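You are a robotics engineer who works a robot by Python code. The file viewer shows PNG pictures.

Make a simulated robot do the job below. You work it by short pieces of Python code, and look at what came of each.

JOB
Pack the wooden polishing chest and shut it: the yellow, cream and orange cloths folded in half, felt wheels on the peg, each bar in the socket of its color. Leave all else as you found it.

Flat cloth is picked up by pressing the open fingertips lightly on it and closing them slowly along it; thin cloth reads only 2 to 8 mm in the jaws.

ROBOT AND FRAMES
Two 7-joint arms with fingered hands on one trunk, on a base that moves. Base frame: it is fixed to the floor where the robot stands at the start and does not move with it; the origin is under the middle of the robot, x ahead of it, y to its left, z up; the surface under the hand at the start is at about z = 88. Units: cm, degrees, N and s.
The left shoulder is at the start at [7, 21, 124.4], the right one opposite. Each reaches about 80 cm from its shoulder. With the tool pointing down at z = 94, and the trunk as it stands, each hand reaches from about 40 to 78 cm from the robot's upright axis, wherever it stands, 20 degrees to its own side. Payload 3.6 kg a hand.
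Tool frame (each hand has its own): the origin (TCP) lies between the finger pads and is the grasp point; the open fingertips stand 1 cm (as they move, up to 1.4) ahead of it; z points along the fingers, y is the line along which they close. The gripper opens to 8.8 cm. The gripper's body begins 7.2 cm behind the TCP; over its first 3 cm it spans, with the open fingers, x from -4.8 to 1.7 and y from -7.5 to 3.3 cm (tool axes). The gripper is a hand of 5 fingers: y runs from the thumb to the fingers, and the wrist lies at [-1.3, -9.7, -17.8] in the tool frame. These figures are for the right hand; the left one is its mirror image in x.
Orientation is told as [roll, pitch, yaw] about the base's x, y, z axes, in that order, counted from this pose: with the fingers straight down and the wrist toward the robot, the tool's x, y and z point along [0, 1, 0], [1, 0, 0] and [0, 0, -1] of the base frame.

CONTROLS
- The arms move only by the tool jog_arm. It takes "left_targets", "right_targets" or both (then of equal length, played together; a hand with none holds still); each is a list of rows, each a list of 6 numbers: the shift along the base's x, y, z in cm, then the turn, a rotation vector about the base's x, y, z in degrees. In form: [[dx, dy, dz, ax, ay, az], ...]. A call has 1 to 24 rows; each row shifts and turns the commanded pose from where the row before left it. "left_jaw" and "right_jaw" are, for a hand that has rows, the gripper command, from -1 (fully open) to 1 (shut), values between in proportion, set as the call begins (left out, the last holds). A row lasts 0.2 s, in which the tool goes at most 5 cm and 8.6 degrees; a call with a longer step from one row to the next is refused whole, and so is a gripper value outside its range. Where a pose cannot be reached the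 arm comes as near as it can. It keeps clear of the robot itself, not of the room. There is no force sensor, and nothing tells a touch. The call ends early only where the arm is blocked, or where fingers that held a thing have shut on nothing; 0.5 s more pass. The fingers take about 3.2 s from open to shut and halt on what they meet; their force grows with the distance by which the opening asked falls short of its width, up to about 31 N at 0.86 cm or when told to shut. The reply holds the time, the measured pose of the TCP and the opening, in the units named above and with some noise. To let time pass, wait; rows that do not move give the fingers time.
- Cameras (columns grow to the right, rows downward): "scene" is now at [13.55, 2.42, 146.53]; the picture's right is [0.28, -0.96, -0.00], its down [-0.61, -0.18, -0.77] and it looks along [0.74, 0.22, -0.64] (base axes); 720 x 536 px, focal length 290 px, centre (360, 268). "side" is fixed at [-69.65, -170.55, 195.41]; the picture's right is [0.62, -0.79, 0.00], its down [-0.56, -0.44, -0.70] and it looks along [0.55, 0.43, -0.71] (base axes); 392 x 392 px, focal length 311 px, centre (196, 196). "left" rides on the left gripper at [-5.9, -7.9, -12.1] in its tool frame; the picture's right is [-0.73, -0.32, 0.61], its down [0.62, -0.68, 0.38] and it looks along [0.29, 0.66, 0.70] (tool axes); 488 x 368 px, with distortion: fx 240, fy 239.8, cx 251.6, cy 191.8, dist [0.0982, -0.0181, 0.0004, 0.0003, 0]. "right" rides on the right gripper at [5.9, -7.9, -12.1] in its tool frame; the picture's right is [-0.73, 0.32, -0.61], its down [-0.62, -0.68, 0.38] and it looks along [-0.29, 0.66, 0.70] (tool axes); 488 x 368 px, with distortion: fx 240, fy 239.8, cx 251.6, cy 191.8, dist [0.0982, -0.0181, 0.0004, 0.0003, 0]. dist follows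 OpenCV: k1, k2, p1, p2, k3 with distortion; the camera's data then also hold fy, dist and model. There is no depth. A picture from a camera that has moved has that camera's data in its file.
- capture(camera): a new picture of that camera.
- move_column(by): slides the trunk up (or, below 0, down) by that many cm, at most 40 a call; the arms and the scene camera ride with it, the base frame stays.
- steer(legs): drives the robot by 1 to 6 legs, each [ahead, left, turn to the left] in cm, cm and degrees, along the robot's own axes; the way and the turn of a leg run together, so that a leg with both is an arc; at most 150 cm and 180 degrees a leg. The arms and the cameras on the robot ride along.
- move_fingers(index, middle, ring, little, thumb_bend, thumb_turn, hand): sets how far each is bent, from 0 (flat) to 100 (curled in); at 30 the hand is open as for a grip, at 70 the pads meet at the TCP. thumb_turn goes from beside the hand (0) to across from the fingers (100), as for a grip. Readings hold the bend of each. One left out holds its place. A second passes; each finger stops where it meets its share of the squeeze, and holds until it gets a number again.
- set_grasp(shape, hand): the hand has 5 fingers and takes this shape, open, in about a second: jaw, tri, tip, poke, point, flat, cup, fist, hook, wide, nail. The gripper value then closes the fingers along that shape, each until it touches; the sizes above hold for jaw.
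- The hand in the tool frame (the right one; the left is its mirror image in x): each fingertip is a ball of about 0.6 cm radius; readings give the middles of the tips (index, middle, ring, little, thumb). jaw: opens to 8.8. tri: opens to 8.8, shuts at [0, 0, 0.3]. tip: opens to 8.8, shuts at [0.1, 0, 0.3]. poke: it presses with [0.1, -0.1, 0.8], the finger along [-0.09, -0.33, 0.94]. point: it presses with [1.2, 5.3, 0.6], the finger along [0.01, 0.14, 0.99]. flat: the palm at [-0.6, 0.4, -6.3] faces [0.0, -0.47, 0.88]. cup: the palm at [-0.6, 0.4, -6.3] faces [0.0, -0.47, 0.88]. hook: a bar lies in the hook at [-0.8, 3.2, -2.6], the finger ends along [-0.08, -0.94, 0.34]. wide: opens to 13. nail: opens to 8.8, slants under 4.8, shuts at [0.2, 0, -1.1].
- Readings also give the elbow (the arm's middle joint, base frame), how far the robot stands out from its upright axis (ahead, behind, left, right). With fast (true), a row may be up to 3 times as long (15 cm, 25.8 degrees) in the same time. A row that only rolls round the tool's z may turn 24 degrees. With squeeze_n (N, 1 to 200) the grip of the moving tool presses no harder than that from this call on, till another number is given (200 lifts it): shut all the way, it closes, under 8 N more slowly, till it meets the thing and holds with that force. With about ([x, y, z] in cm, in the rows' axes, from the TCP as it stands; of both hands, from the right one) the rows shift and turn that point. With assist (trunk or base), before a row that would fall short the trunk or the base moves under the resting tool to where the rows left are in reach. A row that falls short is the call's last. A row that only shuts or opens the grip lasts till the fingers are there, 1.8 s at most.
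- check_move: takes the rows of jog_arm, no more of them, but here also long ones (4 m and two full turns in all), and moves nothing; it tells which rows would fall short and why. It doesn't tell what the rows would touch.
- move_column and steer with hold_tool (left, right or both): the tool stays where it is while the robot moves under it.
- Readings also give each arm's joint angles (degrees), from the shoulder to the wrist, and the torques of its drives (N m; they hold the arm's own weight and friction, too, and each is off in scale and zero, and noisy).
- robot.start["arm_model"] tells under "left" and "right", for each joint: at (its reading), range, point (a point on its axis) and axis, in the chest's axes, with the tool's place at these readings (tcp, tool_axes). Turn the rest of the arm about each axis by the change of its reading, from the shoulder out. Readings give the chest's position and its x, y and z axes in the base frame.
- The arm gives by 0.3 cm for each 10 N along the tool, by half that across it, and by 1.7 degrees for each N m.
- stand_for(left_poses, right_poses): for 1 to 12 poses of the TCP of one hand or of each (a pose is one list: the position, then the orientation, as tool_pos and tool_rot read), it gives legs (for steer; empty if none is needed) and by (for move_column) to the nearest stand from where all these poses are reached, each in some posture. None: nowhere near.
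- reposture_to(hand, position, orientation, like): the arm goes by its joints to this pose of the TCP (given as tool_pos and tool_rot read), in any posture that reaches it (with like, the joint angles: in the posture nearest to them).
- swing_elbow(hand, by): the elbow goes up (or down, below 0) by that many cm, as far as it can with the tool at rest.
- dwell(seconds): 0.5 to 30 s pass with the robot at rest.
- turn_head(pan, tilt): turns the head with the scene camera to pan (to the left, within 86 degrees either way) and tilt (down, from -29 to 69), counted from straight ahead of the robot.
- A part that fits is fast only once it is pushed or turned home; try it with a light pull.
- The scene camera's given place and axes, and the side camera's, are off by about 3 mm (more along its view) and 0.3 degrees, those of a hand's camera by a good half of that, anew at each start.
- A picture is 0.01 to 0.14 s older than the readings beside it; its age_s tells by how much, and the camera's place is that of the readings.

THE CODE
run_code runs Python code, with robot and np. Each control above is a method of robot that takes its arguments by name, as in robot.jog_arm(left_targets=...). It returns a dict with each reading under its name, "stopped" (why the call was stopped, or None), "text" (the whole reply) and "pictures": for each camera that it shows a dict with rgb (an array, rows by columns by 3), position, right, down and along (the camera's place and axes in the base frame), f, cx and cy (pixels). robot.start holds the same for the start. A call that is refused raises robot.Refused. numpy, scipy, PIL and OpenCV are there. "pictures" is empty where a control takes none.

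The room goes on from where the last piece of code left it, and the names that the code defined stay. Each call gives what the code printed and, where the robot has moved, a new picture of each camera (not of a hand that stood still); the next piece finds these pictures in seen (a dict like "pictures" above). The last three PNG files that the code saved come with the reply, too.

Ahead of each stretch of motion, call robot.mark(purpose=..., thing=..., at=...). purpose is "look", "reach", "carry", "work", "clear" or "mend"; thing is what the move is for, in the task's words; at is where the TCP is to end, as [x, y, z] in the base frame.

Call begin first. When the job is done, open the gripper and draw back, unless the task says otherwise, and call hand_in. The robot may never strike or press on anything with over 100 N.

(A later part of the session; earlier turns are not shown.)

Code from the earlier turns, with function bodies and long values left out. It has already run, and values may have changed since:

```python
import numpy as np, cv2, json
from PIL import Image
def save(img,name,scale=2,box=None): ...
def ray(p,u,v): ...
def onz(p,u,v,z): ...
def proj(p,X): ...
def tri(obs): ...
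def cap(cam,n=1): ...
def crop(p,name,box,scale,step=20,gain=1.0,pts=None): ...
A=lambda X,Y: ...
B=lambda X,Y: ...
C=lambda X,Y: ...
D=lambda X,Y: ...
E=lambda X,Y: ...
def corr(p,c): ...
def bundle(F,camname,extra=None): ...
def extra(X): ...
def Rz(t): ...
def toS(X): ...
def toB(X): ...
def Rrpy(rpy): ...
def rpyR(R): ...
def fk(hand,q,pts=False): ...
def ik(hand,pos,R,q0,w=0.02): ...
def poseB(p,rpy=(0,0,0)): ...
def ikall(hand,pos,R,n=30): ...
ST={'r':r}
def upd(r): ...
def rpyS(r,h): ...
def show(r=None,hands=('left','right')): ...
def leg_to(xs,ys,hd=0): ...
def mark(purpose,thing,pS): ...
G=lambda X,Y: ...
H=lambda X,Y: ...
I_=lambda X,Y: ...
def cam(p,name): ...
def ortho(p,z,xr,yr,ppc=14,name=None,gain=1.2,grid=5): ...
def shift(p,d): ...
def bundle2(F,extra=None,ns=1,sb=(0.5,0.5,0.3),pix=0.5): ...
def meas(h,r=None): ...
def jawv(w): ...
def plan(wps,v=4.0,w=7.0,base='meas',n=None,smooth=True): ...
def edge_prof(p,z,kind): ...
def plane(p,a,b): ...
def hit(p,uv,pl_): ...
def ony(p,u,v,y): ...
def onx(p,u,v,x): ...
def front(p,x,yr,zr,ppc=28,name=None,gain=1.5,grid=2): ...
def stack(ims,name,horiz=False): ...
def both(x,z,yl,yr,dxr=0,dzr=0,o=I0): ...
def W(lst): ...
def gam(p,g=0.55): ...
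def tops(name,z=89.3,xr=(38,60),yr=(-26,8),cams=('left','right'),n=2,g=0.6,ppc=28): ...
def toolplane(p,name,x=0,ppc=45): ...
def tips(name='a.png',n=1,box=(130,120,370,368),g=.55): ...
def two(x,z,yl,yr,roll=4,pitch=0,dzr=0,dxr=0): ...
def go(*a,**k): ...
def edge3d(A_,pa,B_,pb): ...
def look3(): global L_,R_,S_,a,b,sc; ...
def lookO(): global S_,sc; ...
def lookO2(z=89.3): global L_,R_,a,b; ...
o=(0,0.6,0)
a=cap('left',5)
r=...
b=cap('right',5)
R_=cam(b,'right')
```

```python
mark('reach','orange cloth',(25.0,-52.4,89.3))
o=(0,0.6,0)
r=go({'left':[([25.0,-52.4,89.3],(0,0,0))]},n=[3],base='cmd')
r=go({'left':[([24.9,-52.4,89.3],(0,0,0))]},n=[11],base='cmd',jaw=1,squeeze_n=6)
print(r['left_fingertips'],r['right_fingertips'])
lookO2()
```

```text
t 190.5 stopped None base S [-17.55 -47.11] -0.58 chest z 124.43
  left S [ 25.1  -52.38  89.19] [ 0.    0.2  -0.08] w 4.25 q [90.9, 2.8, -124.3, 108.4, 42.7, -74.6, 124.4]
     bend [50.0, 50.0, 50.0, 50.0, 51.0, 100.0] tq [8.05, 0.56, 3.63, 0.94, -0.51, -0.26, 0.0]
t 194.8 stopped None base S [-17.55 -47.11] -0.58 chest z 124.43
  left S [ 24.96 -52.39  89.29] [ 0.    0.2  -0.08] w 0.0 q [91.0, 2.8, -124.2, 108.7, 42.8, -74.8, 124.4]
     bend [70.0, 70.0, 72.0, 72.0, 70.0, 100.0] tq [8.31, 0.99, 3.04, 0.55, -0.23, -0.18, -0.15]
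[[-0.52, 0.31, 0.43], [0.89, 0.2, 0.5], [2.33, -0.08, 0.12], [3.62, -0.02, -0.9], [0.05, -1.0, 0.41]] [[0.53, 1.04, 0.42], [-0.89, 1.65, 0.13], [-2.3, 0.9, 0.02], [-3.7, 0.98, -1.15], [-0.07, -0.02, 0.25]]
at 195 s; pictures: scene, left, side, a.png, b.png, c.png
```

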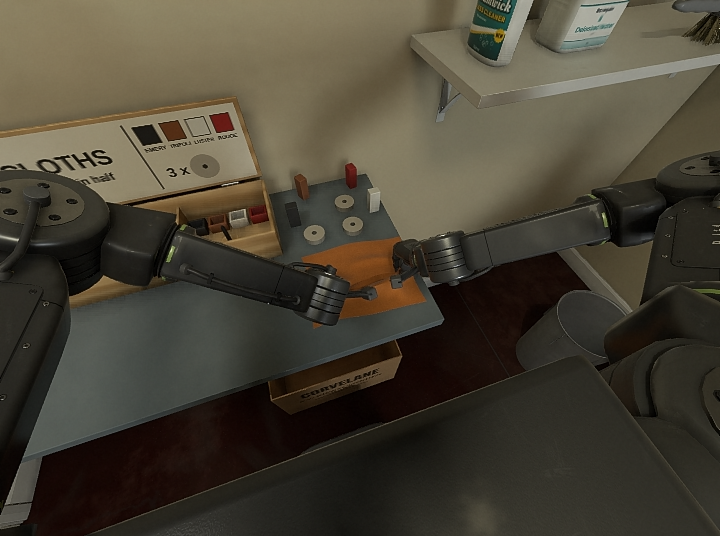

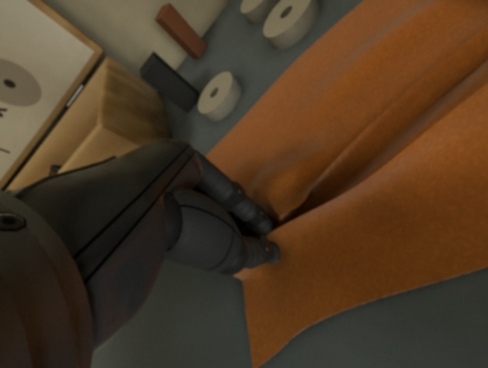

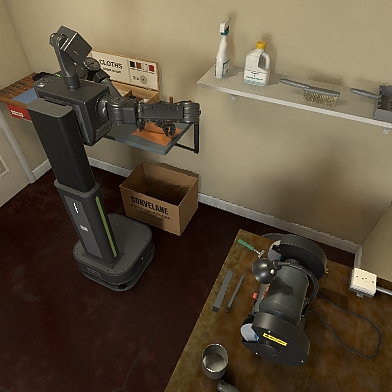

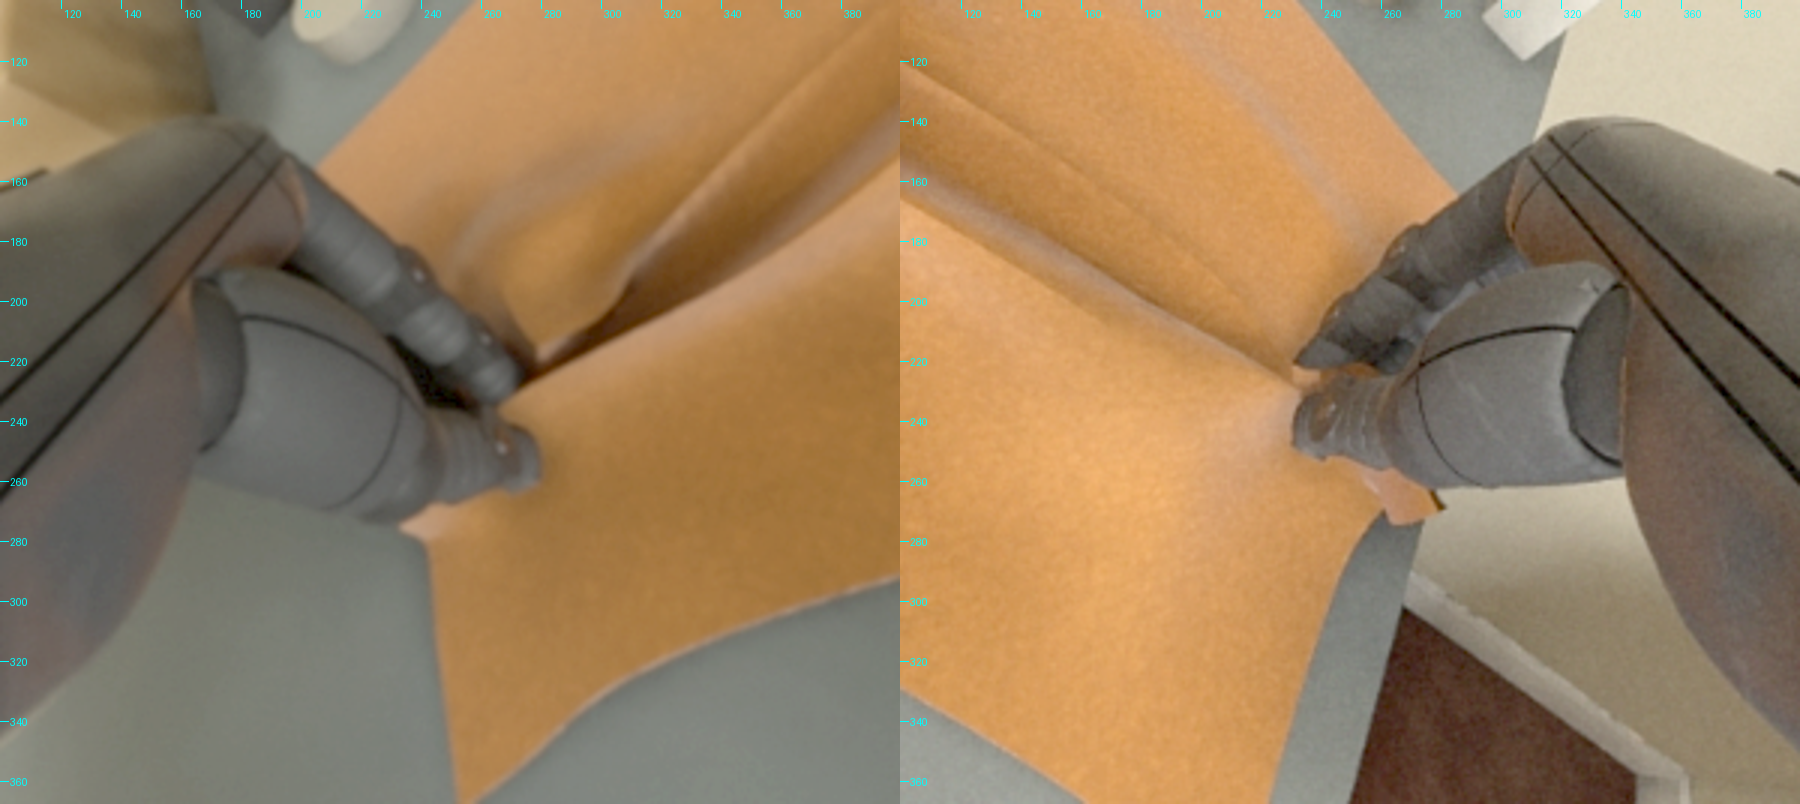

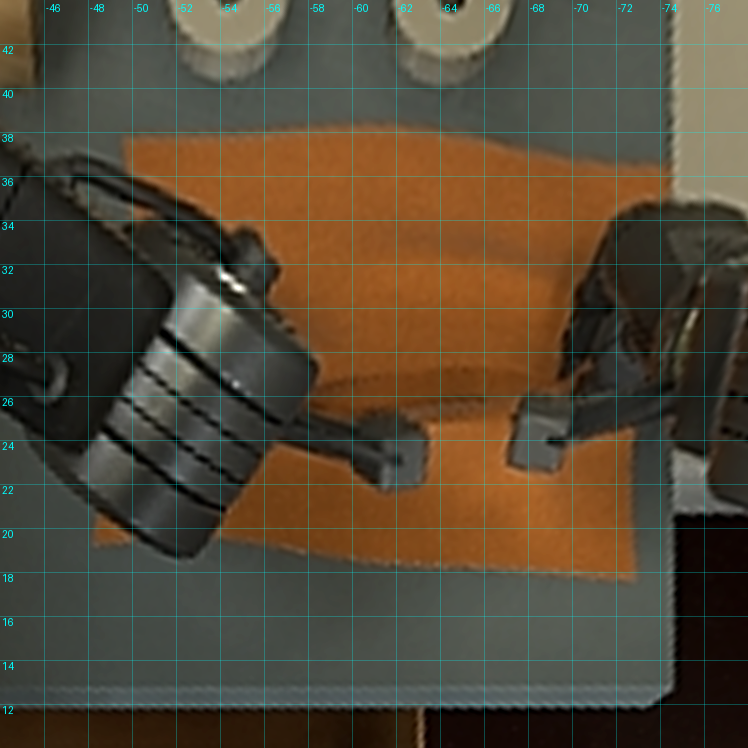

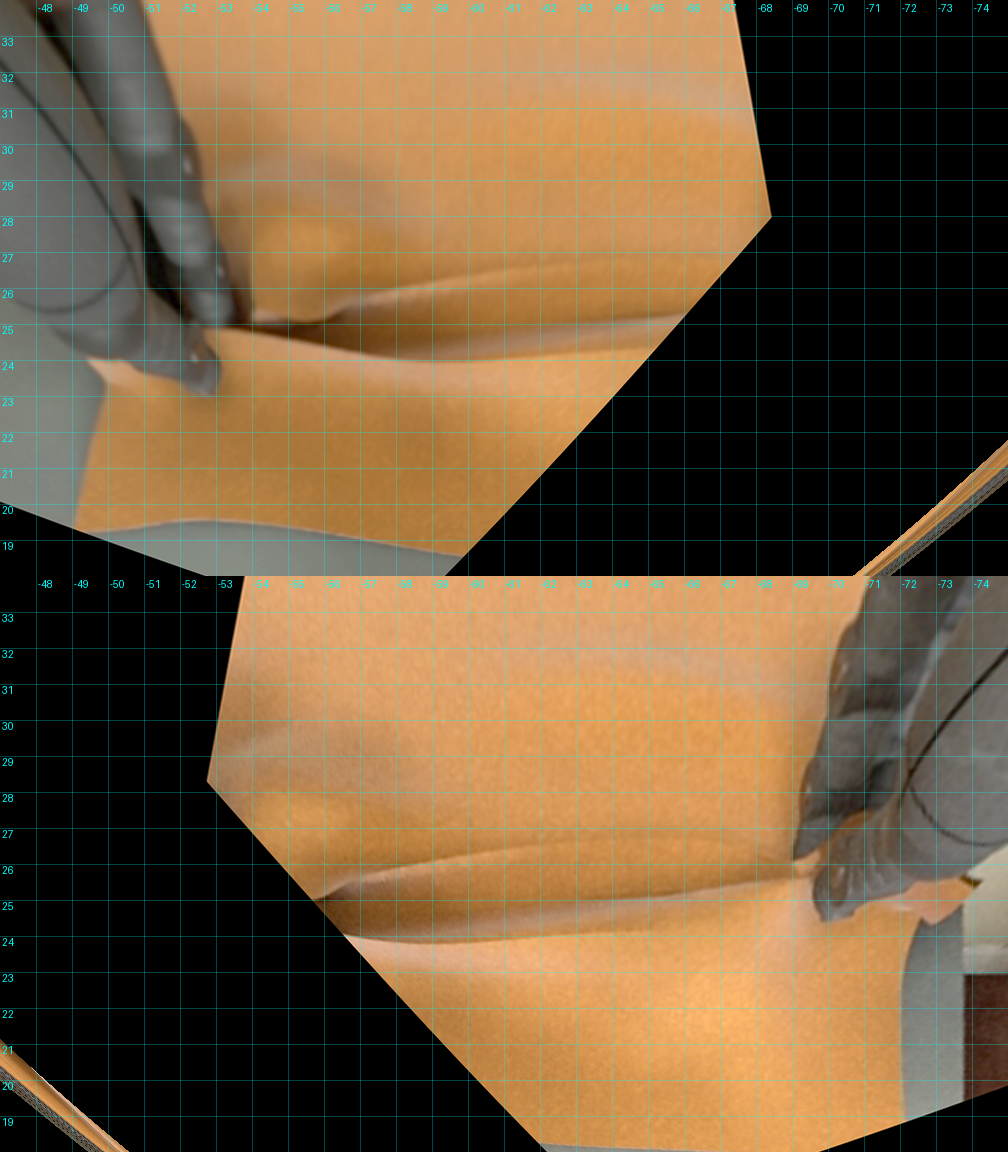

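```python
mark('carry','orange cloth',(24.9,-52.4,92.5))
r=go({'left':[([24.9,-52.5,92.5],(0,0,0))],'right':[([24.9,-69.8,92.5],(0,0.6,0))]},n=[4],base='cmd')
print(r['left_fingertips'],r['right_fingertips'])
lookO2(90.5)
```

```text
t 196.2 stopped None base S [-17.55 -47.11] -0.58 chest z 124.53
  left S [ 25.   -52.47  92.43] [ 0.1   0.2  -0.08] w 0.0 q [95.2, 3.6, -122.0, 111.6, 46.7, -75.7, 123.5]
     bend [70.0, 70.0, 72.0, 72.0, 70.0, 100.0] tq [8.55, 0.11, 4.16, -0.03, -0.3, -0.27, -0.1]
  right S [ 24.94 -69.77  92.35] [-0.1   0.5  -0.18] w 0.23 q [88.9, 65.2, -121.1, 132.1, -153.6, 61.1, -90.2]
     bend [65.0, 60.0, 69.0, 70.0, 70.0, 100.0] tq [8.07, 1.04, 4.98, 1.22, -0.33, -0.03, -0.02]
[[-0.49, 0.33, 0.36], [0.89, 0.2, 0.5], [2.33, -0.08, 0.12], [3.62, -0.02, -0.9], [0.05, -1.0, 0.41]] [[0.53, 1.04, 0.42], [-0.89, 1.65, 0.13], [-2.3, 0.9, 0.02], [-3.7, 0.98, -1.15], [-0.07, -0.02, 0.25]]
at 196 s; pictures: scene, right, left, side, a.png, b.png, c.png
```

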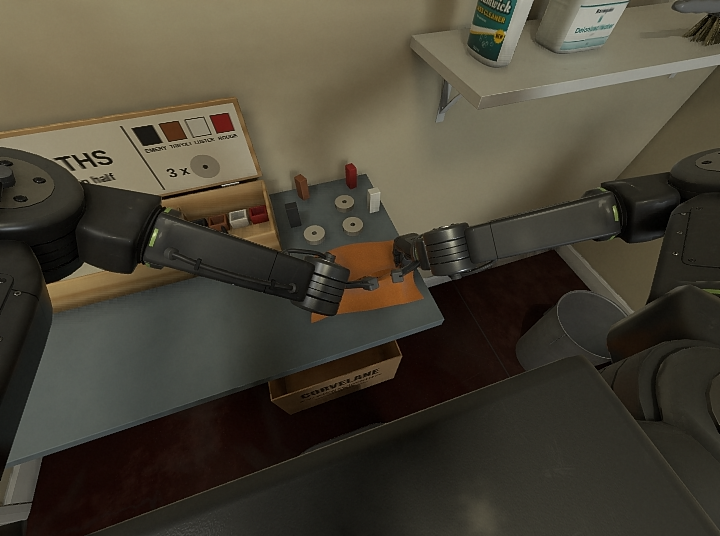

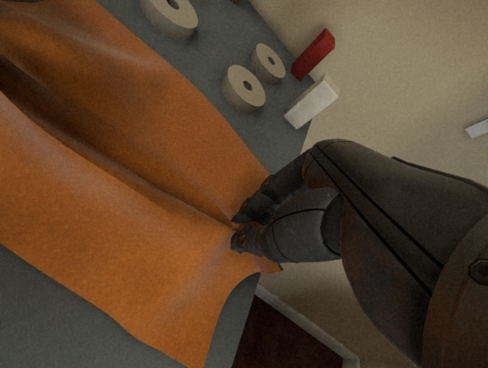

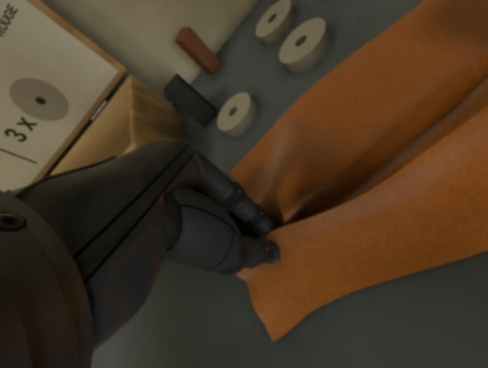

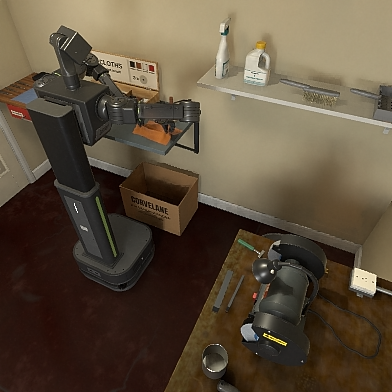

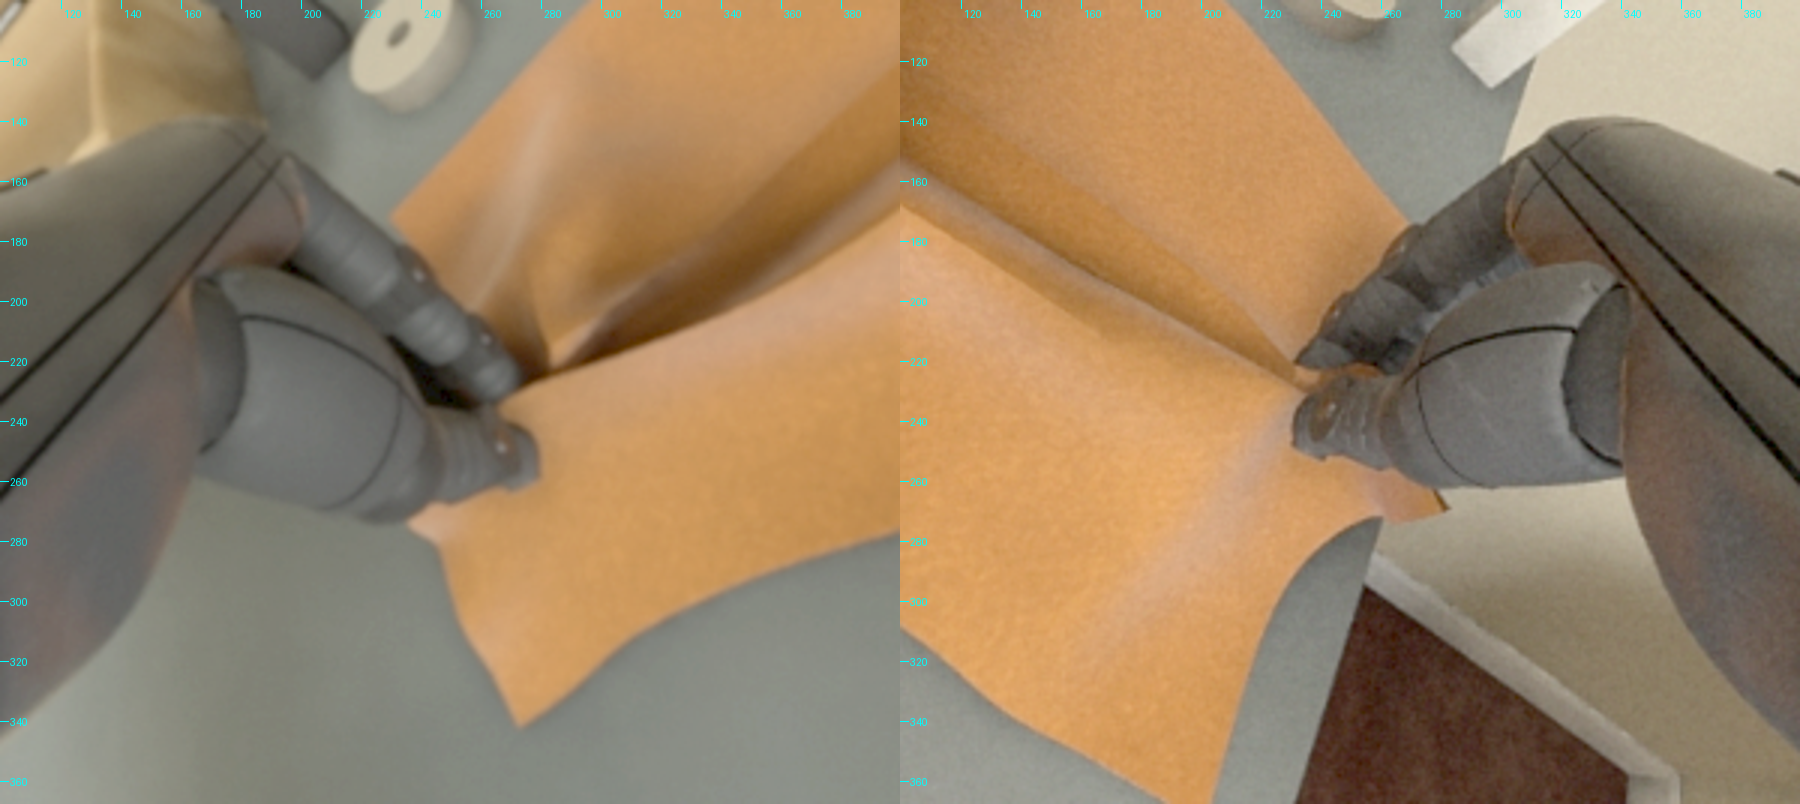

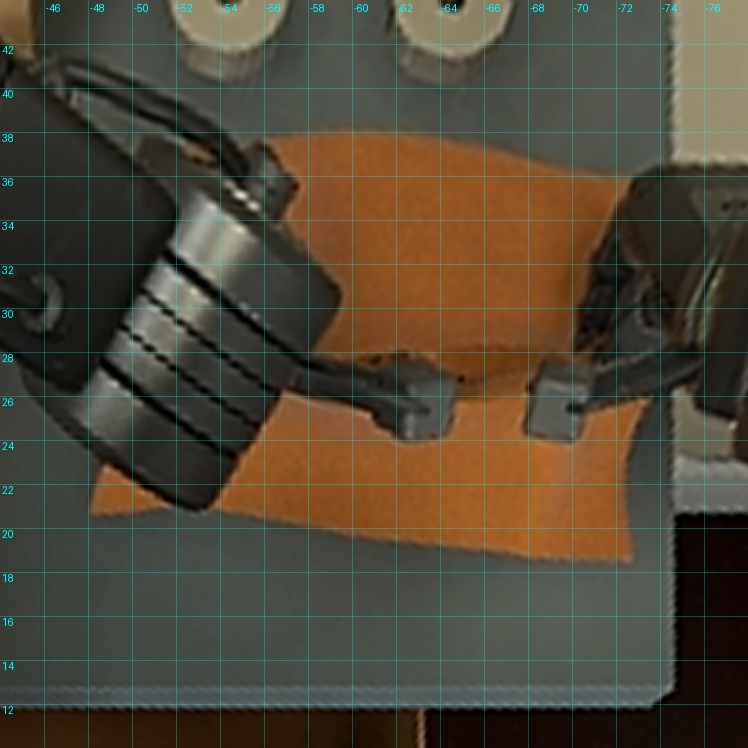

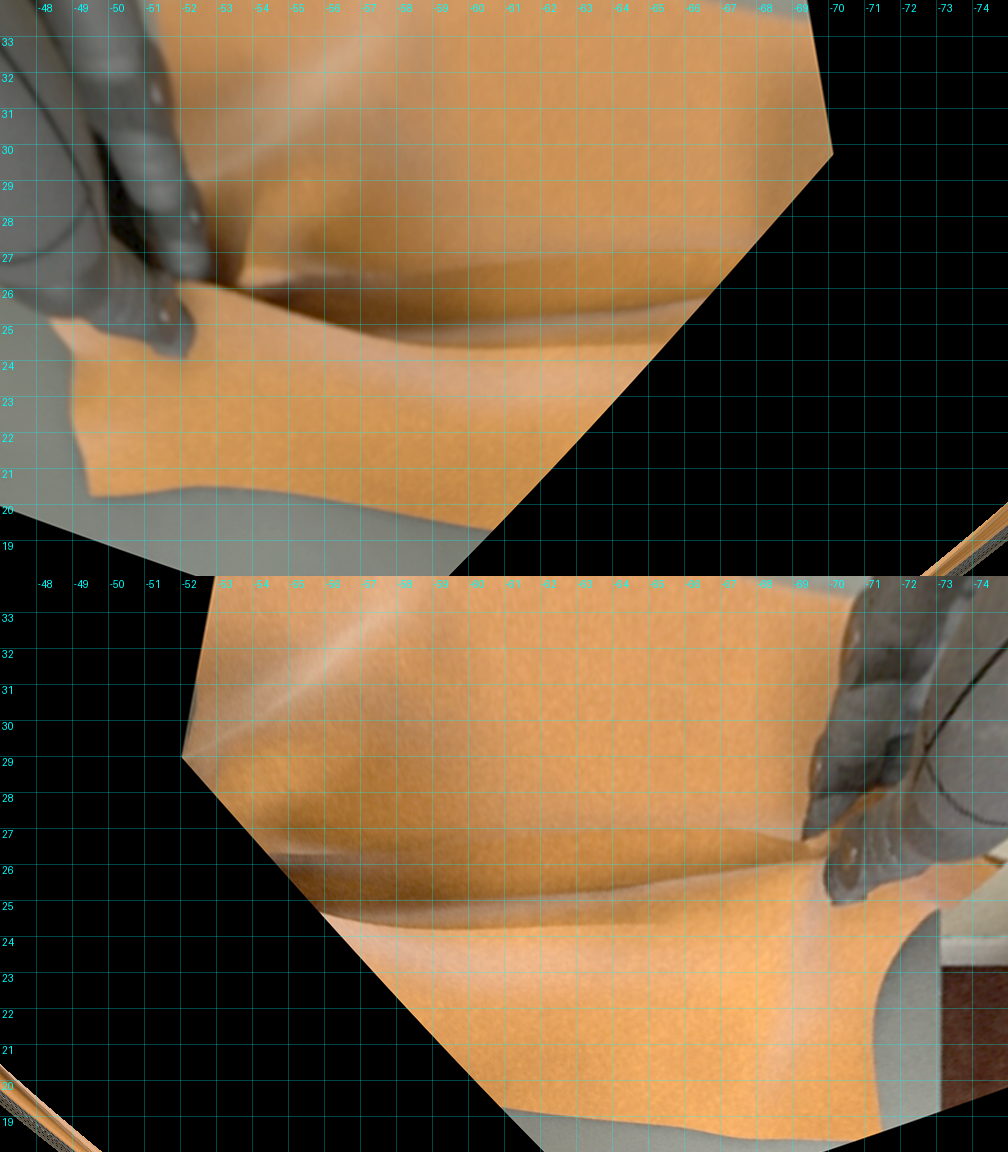

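```python
mark('carry','orange cloth',(28,-52.5,110))
r=go({'left':[([26.5,-52.5,99],(0,0,0)),([28,-52.5,110],(0,0,0))],'right':[([26.5,-69.8,99],(0,0,0)),([28,-69.8,110],(0,0,0))]},n=[4,6],base='cmd')
print(r['left_fingertips'],r['right_fingertips'])
sc=cap('scene',3);a=cap('left',3);b=cap('right',3);S_=cam(sc,'scene');L_=cam(a,'left');R_=cam(b,'right')
I1=front(S_,28,(-78,-44),(86,114),30,'a.png',1.3)
crop(gam(a,.6),'b.png',(180,100,488,368),2.6,20,1.2);A_=Image.open('b.png').copy()
crop(gam(b,.6),'b.png',(0,100,308,368),2.6,20,1.2);B_=Image.open('b.png').copy()
stack([A_,B_],'b.png',True)
crop(cap('side',4),'c.png',(110,70,200,160),10,10,1.2)
```

```text
t 198.8 stopped None base S [-17.55 -47.11] -0.58 chest z 124.52
  left S [ 28.08 -52.49 109.94] [ 0.1   0.2  -0.08] w 0.0 q [121.6, 8.5, -113.3, 112.4, 75.3, -70.4, 108.0]
     bend [70.0, 70.0, 72.0, 72.0, 70.0, 100.0] tq [7.9, 2.01, 3.79, -2.44, -0.52, -0.13, -0.07]
  right S [ 28.07 -69.83 109.89] [-0.2   0.1  -0.28] w 0.23 q [112.1, 67.9, -107.4, 133.2, -116.5, 72.0, -109.9]
     bend [65.0, 60.0, 69.0, 70.0, 70.0, 100.0] tq [7.33, -2.79, 5.55, -0.95, -0.5, -0.14, 0.03]
[[-0.49, 0.33, 0.36], [0.89, 0.2, 0.5], [2.33, -0.08, 0.12], [3.62, -0.02, -0.9], [0.05, -1.0, 0.41]] [[0.53, 1.04, 0.42], [-0.89, 1.65, 0.13], [-2.3, 0.9, 0.02], [-3.7, 0.98, -1.15], [-0.07, -0.02, 0.25]]
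at 201 s; pictures: scene, right, left, side, a.png, b.png, c.png
```

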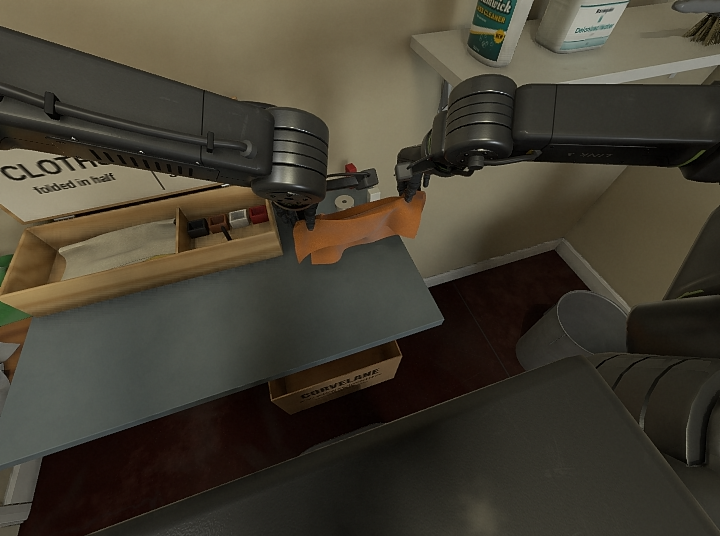

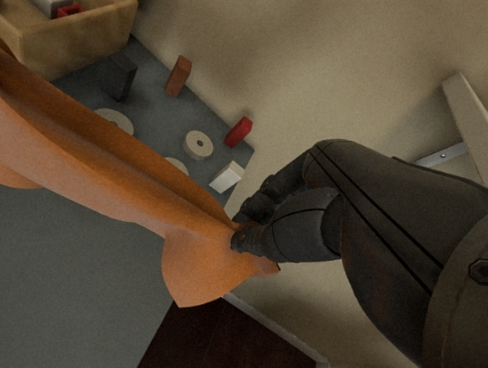

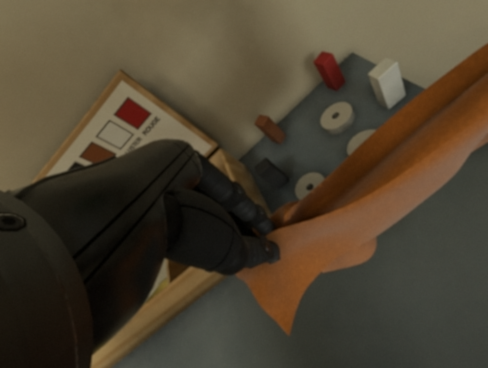

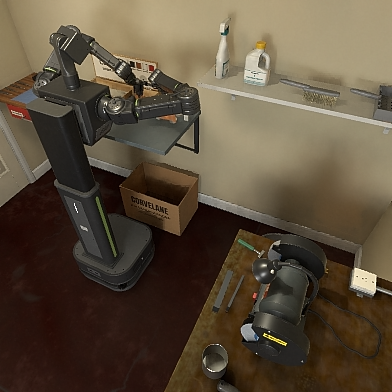

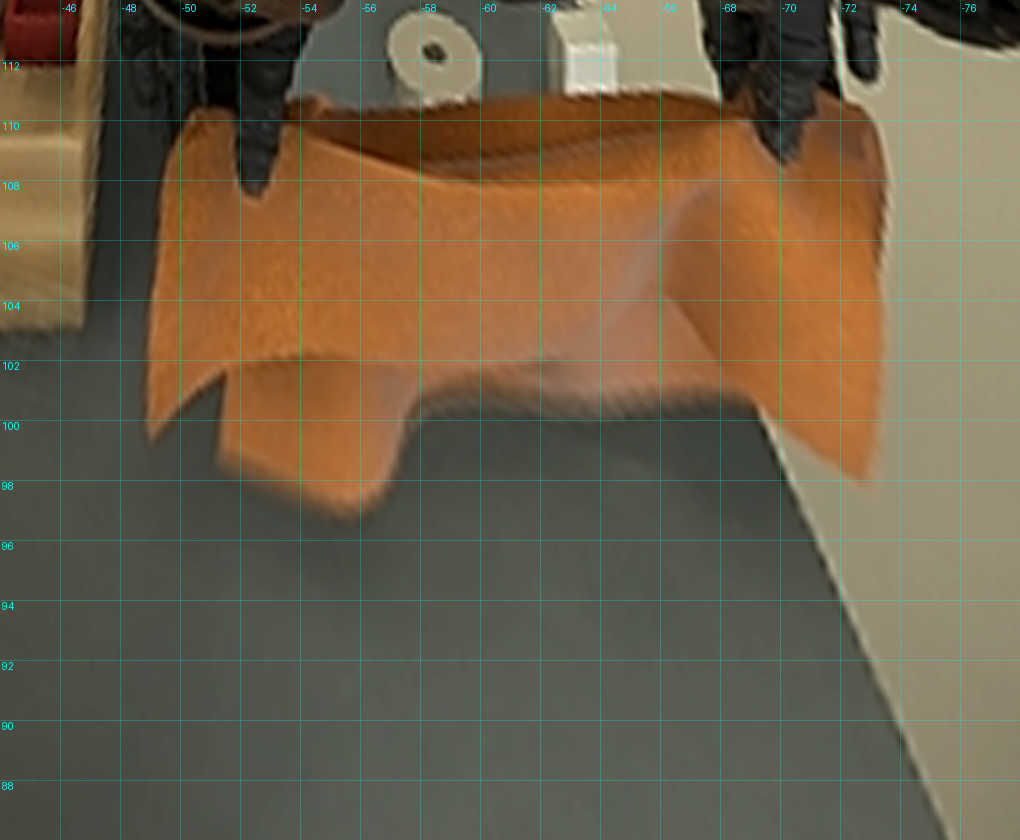

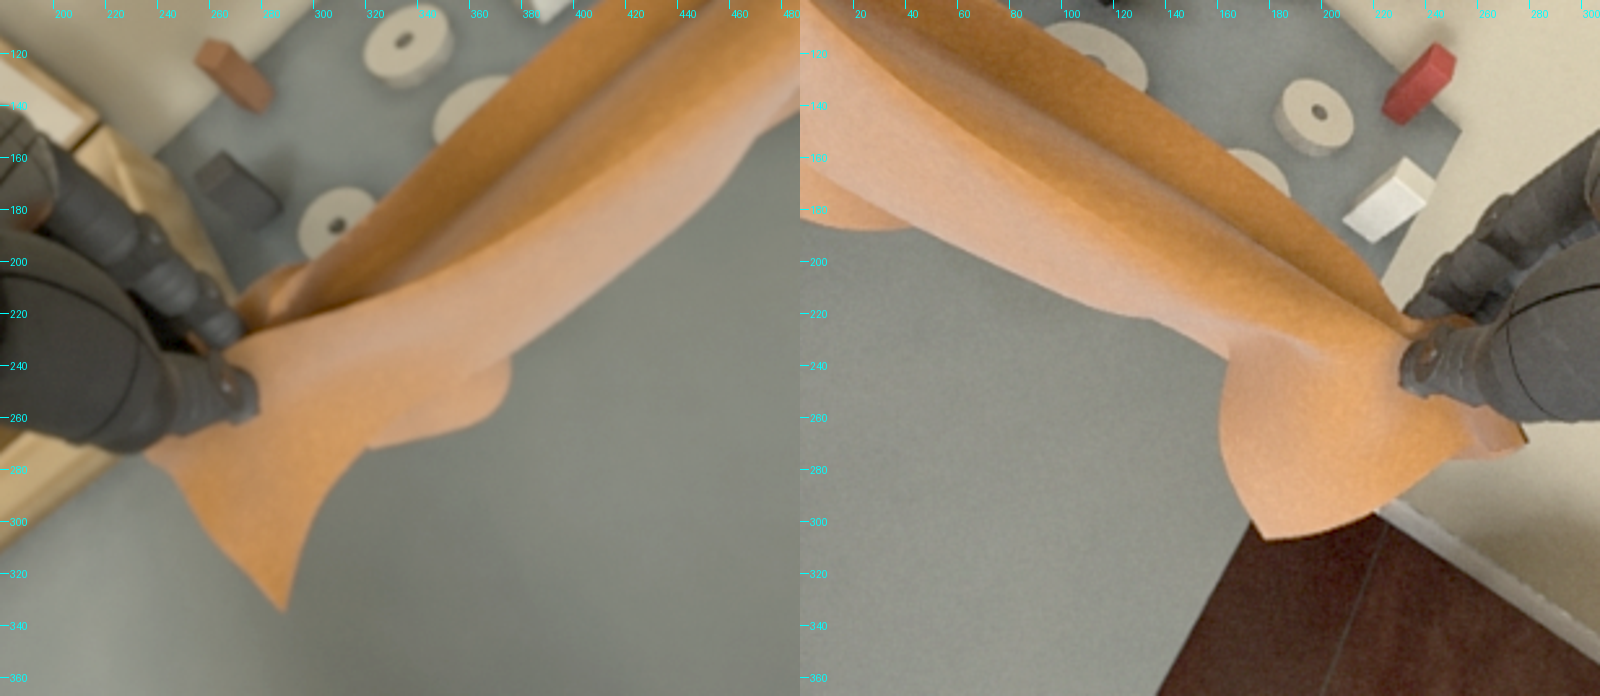

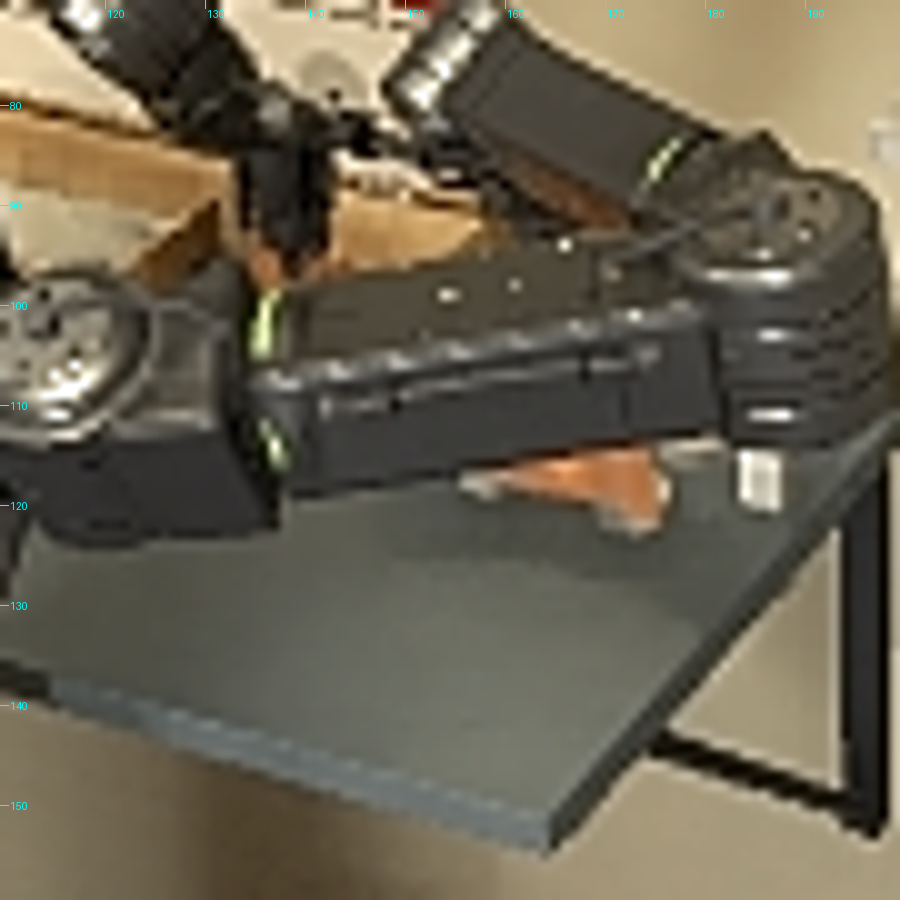

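```python
sc=cap('scene',4);a=cap('left',4);b=cap('right',4);sd=cap('side',6);S_=cam(sc,'scene');L_=cam(a,'left');R_=cam(b,'right');D_=cam(sd,'side')
crop(gam(sc,.8),'a.png',(280,170,440,280),7,10,1.2)
crop(gam(a,.55),'b.png',(210,170,400,350),6,10,1.2)
crop(gam(b,.55),'c.png',(130,170,320,330),6,10,1.2)
```

```text
at 201 s; pictures: a.png, b.png, c.png
```

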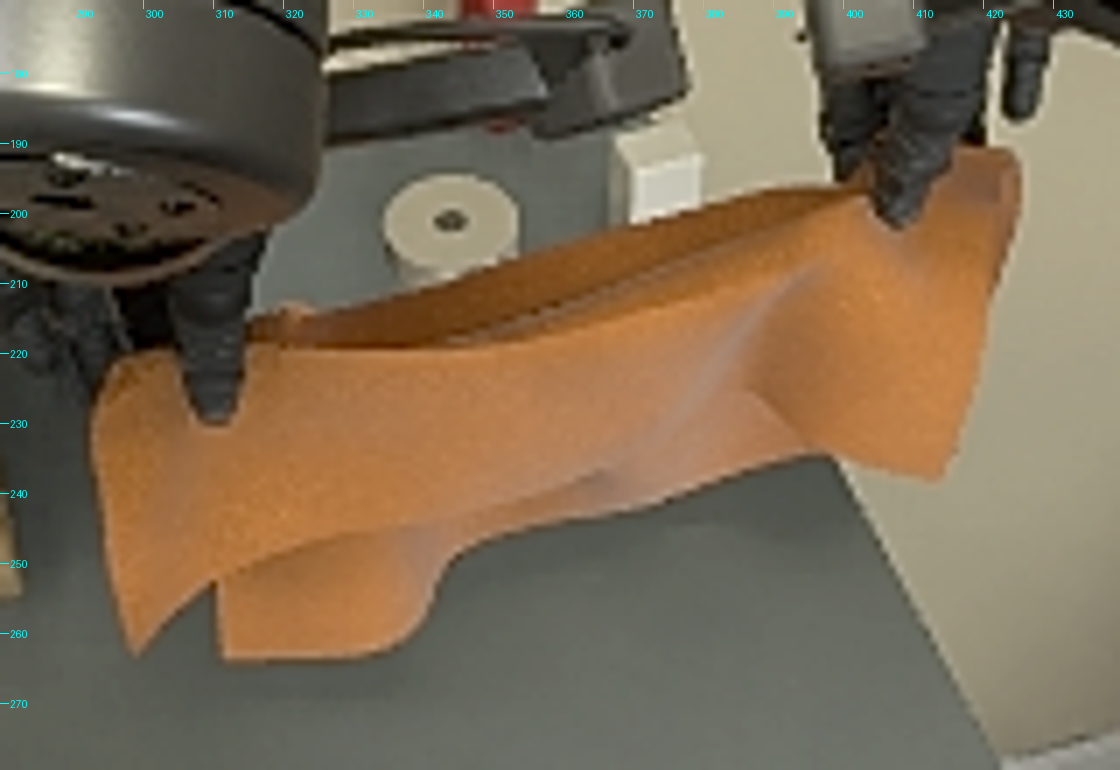

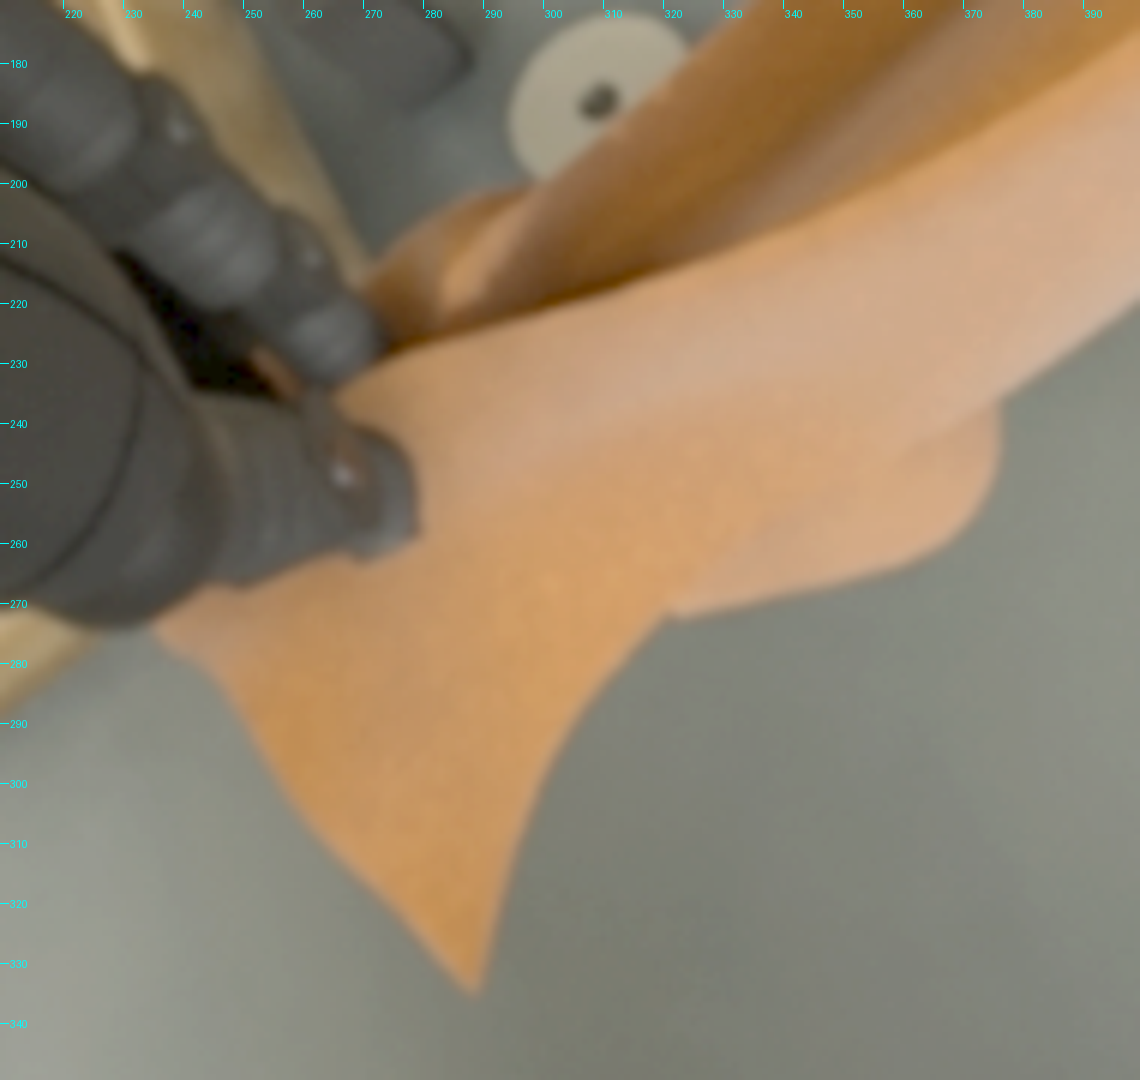

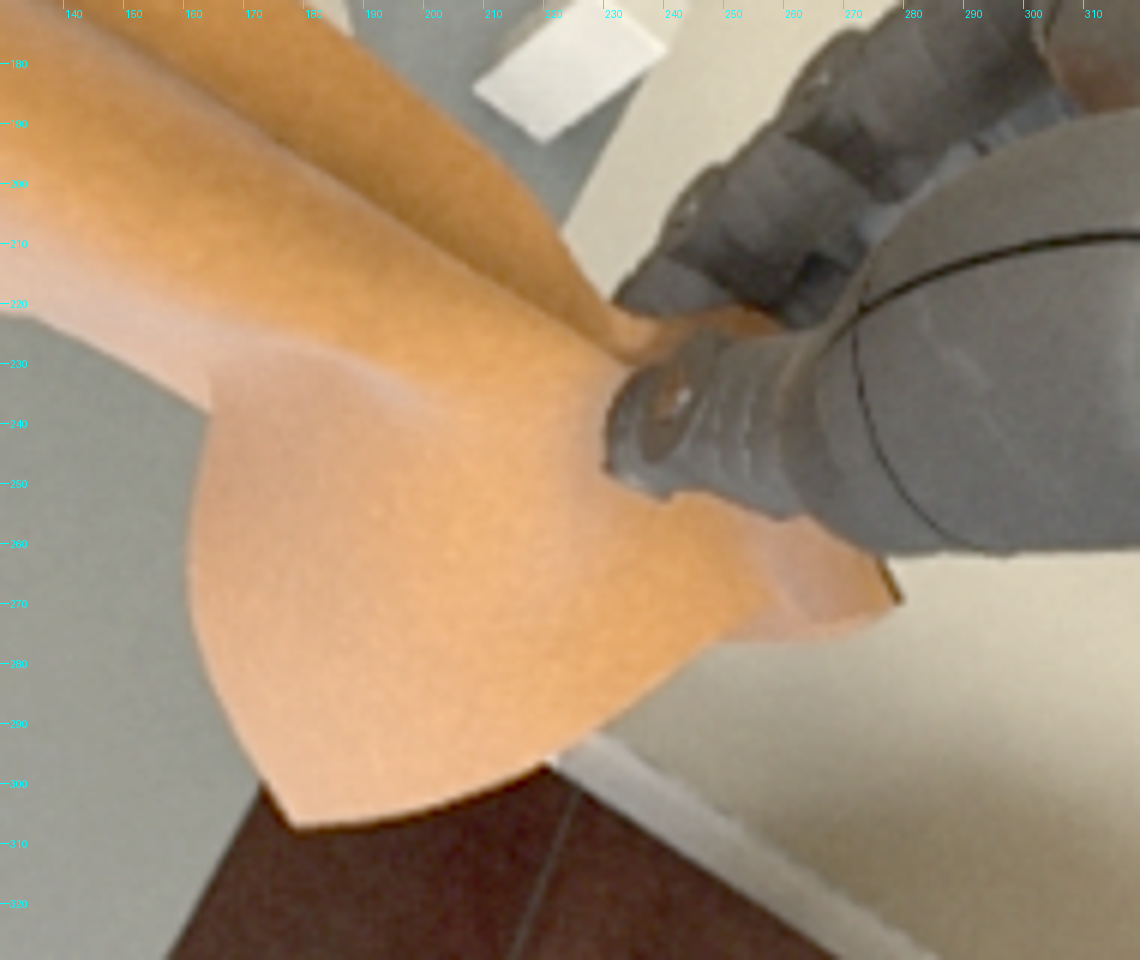

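```python
for nm,obs in [('NL',[(S_,299,263.3),(L_,288.5,335.5)]),('FL',[(S_,311.3,263.5),(L_,321,272.5)]),('NR',[(S_,414,238),(R_,178.5,307.5)]),('crestL',[(S_,322,213),(L_,284,217)]),('Rtop',[(S_,425,192),(R_,280,270)])]:
    X,e=tri(obs); print(nm,toS(X).round(2),e)
near_sc=[(299,263),(310,252.5),(325,246.5),(340,244.5),(355,240),(366,237),(372,238)]
for o_ in edge3d(L_,[(305,289),(330,262),(360,244),(400,219),(440,186)],S_,near_sc): print('near',o_)
far_sc=[(311,263.5),(325,263.5),(335,262),(340,257),(343,249),(355,245),(372,241),(385,237),(397,234.5)]
for o_ in edge3d(L_,[(340,268),(360,263),(372,255),(375,245)],S_,far_sc): print('far',o_)
crest_sc=[(322,213),(330,213.5),(345,209.5),(360,204),(375,200),(388,196.5),(400,196)]
for o_ in edge3d(L_,[(300,199),(320,181),(350,153),(380,126)],S_,crest_sc): print('crest',o_)
for o_ in edge3d(R_,[(100,120),(150,148),(190,176),(215,199)],S_,crest_sc): print('crestR',o_)
ncrest=[(315,218.5),(330,219.5),(350,219),(365,216),(380,212)]
for o_ in edge3d(L_,[(280,227),(320,215),(360,197),(400,173)],S_,ncrest): print('ncrest',o_)
```

```text
NL [ 23.79 -49.08 105.12] [array([-0.,  0.]), array([0., 0.])]
FL [ 28.43 -51.19  97.85] [array([-0.2, -0.1]), array([0.4, 0.1])]
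NR [ 24.6  -70.64 102.58] [array([-0.,  0.]), array([0., 0.])]
crestL [ 27.61 -54.72 111.12] [array([0.6, 0.7]), array([-2.3, -1. ])]
Rtop [ 27.03 -72.27 111.14] [array([-0.2,  0.2]), array([0.7, 0.1])]
near (np.float64(0.1), array([ 25.8, -51.5, 104.7]), (311, 252))
near (np.float64(0.1), array([ 26.6, -54. , 104.2]), (324, 247))
near (np.float64(0.2), array([ 26.7, -56.4, 103.6]), (337, 245))
near (np.float64(0.30000000000000004), array([ 26.6, -59.5, 103.8]), (354, 240))
near (np.float64(0.1), array([ 27.7, -62.9, 102.1]), (369, 238))
far (np.float64(0.0), array([ 27.9, -53. ,  97.7]), (321, 264))
far (np.float64(0.0), array([ 27.3, -54.8,  98. ]), (331, 263))
far (np.float64(0.0), array([ 27.2, -56.1,  98.4]), (337, 260))
far (np.float64(0.1), array([ 27.9, -56.9,  98.1]), (340, 257))
crest (np.float64(0.0), array([ 28.6, -55.9, 109.8]), (329, 213))
crest (np.float64(0.1), array([ 29.2, -57.4, 109.2]), (337, 212))
crest (np.float64(0.1), array([ 29.6, -59.8, 109. ]), (350, 208))
crest (np.float64(0.4), array([ 29.5, -61.8, 109.4]), (361, 204))
crestR (np.float64(0.0), array([ 27.7, -60.1, 111.1]), (355, 206))
crestR (np.float64(0.1), array([ 29. , -62.2, 109.9]), (364, 203))
crestR (np.float64(0.1), array([ 29.4, -64.9, 109.6]), (378, 199))
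crestR (np.float64(0.0), array([ 28.7, -66.8, 110.3]), (390, 196))
ncrest (np.float64(0.0), array([ 27.8, -53.9, 110.1]), (318, 219))
ncrest (np.float64(0.1), array([ 26.9, -56.3, 110. ]), (334, 219))
ncrest (np.float64(0.1), array([ 26.5, -58.5, 109.7]), (348, 219))
ncrest (np.float64(0.1), array([ 26.4, -60.6, 109.7]), (360, 217))
at 201 s; pictures: none, as the robot has not moved
```

```python
import json
r=ST['r']
ca=np.array(r['chest axes']); cp=np.array(r['chest position']); b0=r['robot x, y, heading']
off=Rz(-b0[2])@(cp-np.array([b0[0],b0[1],0])); print(off, ca)
def reach(hand,baseS,poses,q0,hd=0,zc=124.5,verbose=True):
    q=np.array(q0,float); out=[]
    for p,o in poses:
        R=o if np.shape(o)==(3,3) else Rrpy(o)
        pc=Rz(-hd)@(np.array(p,float)-np.array([baseS[0],baseS[1],0]))-np.array([off[0],off[1],zc])
        q,e,m=ik(hand,pc,Rz(-hd)@R,q); out.append((q,e,m))
        if verbose: print('  ',hand,p,np.round(rpyR(R)) if np.shape(o)==(3,3) else o,'err %.2f margin %.0f'%(e,m),q.round(0))
    return out
for bs in [(-10,-27),(-11,-24)]:
    print(bs)
    reach('right',bs,[((36,-35,111),(0,0,0)),((42,-18.3,110),(-3,0,0)),((42,-18.3,103),(-3,0,0)),((50,-18.5,94),(-4,0,0)),((54,-19,93),(-4,-5,0))],r['right_joint angles'])
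    reach('left',bs,[((36,-17,111),(0,0,0)),((42,-1,110),(3,0,0)),((42,-1,103),(3,0,0)),((50,-1,94),(3,0,0)),((54,-1,93),(3,-5,0))],r['left_joint angles'])
```

```text
[  0.31  -0.02 124.52] [[ 0.98  0.22 -0.  ]
 [-0.22  0.98  0.  ]
 [ 0.   -0.    1.  ]]
(-10, -27)
   right (36, -35, 111) (0, 0, 0) err 0.00 margin 16 [ 128.   32. -122.  127. -109.   65.  -81.]
   right (42, -18.3, 110) (-3, 0, 0) err 0.00 margin 17 [ 121.   -2. -119.   91.  -97.   64.  -85.]
   right (42, -18.3, 103) (-3, 0, 0) err 0.00 margin 17 [ 111.   -3. -120.   91. -108.   64.  -79.]
   right (50, -18.5, 94) (-4, 0, 0) err 0.00 margin 18 [  88.   -5. -114.   63. -121.   62.  -96.]
   right (54, -19, 93) (-4, -5, 0) err 0.00 margin 16 [  83.   -7. -111.   53. -129.   58. -100.]
   left (36, -17, 111) (0, 0, 0) err 0.00 margin 15 [ 128.   37. -122.  129.   70.  -65.   96.]
   left (42, -1, 110) (3, 0, 0) err 0.00 margin 16 [ 115.   64. -114.  118.   66.  -65.   60.]
   left (42, -1, 103) (3, 0, 0) err 0.00 margin 19 [  98.   64. -107.  118.   54.  -62.   64.]
   left (50, -1, 94) (3, 0, 0) err 0.00 margin 28 [ 77.  52. -94.  93.  48. -53.  57.]
   left (54, -1, 93) (3, -5, 0) err 0.00 margin 32 [ 70.  47. -87.  84.  42. -49.  54.]
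(-11, -24)
   right (36, -35, 111) (0, 0, 0) err 0.00 margin 16 [ 127.   39. -122.  127. -111.   65.  -87.]
   right (42, -18.3, 110) (-3, 0, 0) err 0.00 margin 18 [ 121.    3. -120.   94.  -99.   63.  -87.]
   right (42, -18.3, 103) (-3, 0, 0) err 0.00 margin 18 [ 111.    2. -121.   94. -110.   63.  -80.]
   right (50, -18.5, 94) (-4, 0, 0) err 0.00 margin 20 [  89.   -1. -114.   67. -122.   61.  -97.]
   right (54, -19, 93) (-4, -5, 0) err 0.00 margin 20 [  84.   -3. -112.   56. -129.   57. -100.]
   left (36, -17, 111) (0, 0, 0) err 0.00 margin 17 [ 127.   30. -122.  124.   71.  -64.   98.]
   left (42, -1, 110) (3, 0, 0) err 0.00 margin 16 [ 116.   57. -115.  116.   66.  -65.   65.]
   left (42, -1, 103) (3, 0, 0) err 0.00 margin 18 [ 101.   58. -110.  116.   54.  -63.   69.]
   left (50, -1, 94) (3, 0, 0) err 0.00 margin 27 [ 79.  47. -97.  91.  47. -54.  60.]
   left (54, -1, 93) (3, -5, 0) err 0.00 margin 30 [ 72.  42. -89.  82.  41. -51.  57.]
at 201 s; pictures: none, as the robot has not moved
```

```python
mark('carry','orange cloth',(42.5,-0.9,105.5))
leg=leg_to(-10.2,-27,0); print(leg)
r=upd(robot.steer(legs=[leg])); show(r)
wps=[two(39,111,-17,-34.3,1,0),two(42.3,110,-2.0,-19.3,2,0,dxr=-.3),two(42.6,105.3,-1.0,-18.3,3,0,dxr=-.4)]
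W_={'left':[w[0] for w in wps],'right':[w[1] for w in wps]}
r=go(W_,check=True,n=[4,4,3])
```

```text
[7.25, 20.15, 0.58]
t 203.0 stopped None base S [-10.5  -26.57] 0.02 chest z 124.52
  left S [ 35.41 -32.01 109.91] [0.1  0.1  0.52] w 0.0 q [121.6, 8.5, -113.3, 112.5, 75.2, -70.4, 108.1]
     bend [70.0, 70.0, 72.0, 72.0, 70.0, 100.0] tq [7.72, 2.85, 3.32, -1.92, -0.52, -0.14, -0.11]
  right S [ 35.52 -49.36 109.88] [-0.1   0.    0.32] w 0.23 q [112.1, 67.9, -107.3, 133.3, -116.6, 72.0, -109.7]
     bend [65.0, 60.0, 69.0, 70.0, 70.0, 100.0] tq [7.52, -2.82, 5.71, -0.86, -0.41, -0.07, 0.03]
rows 11 every row is in reach
left fingertips at the last pose, as now bent (base frame): [[42.2, 8.4, 104.8], [41.7, 9.7, 104.8], [41.1, 11.0, 105.3], [40.9, 12.2, 106.4], [40.7, 8.6, 104.9]]
right fingertips at the last pose, as now bent (base frame): [[46.1, -7.4, 104.9], [47.1, -8.6, 105.1], [46.5, -10.2, 105.4], [46.9, -11.4, 106.6], [45.3, -8.2, 105.1]]
at 204 s; pictures: scene, right, left, side
```

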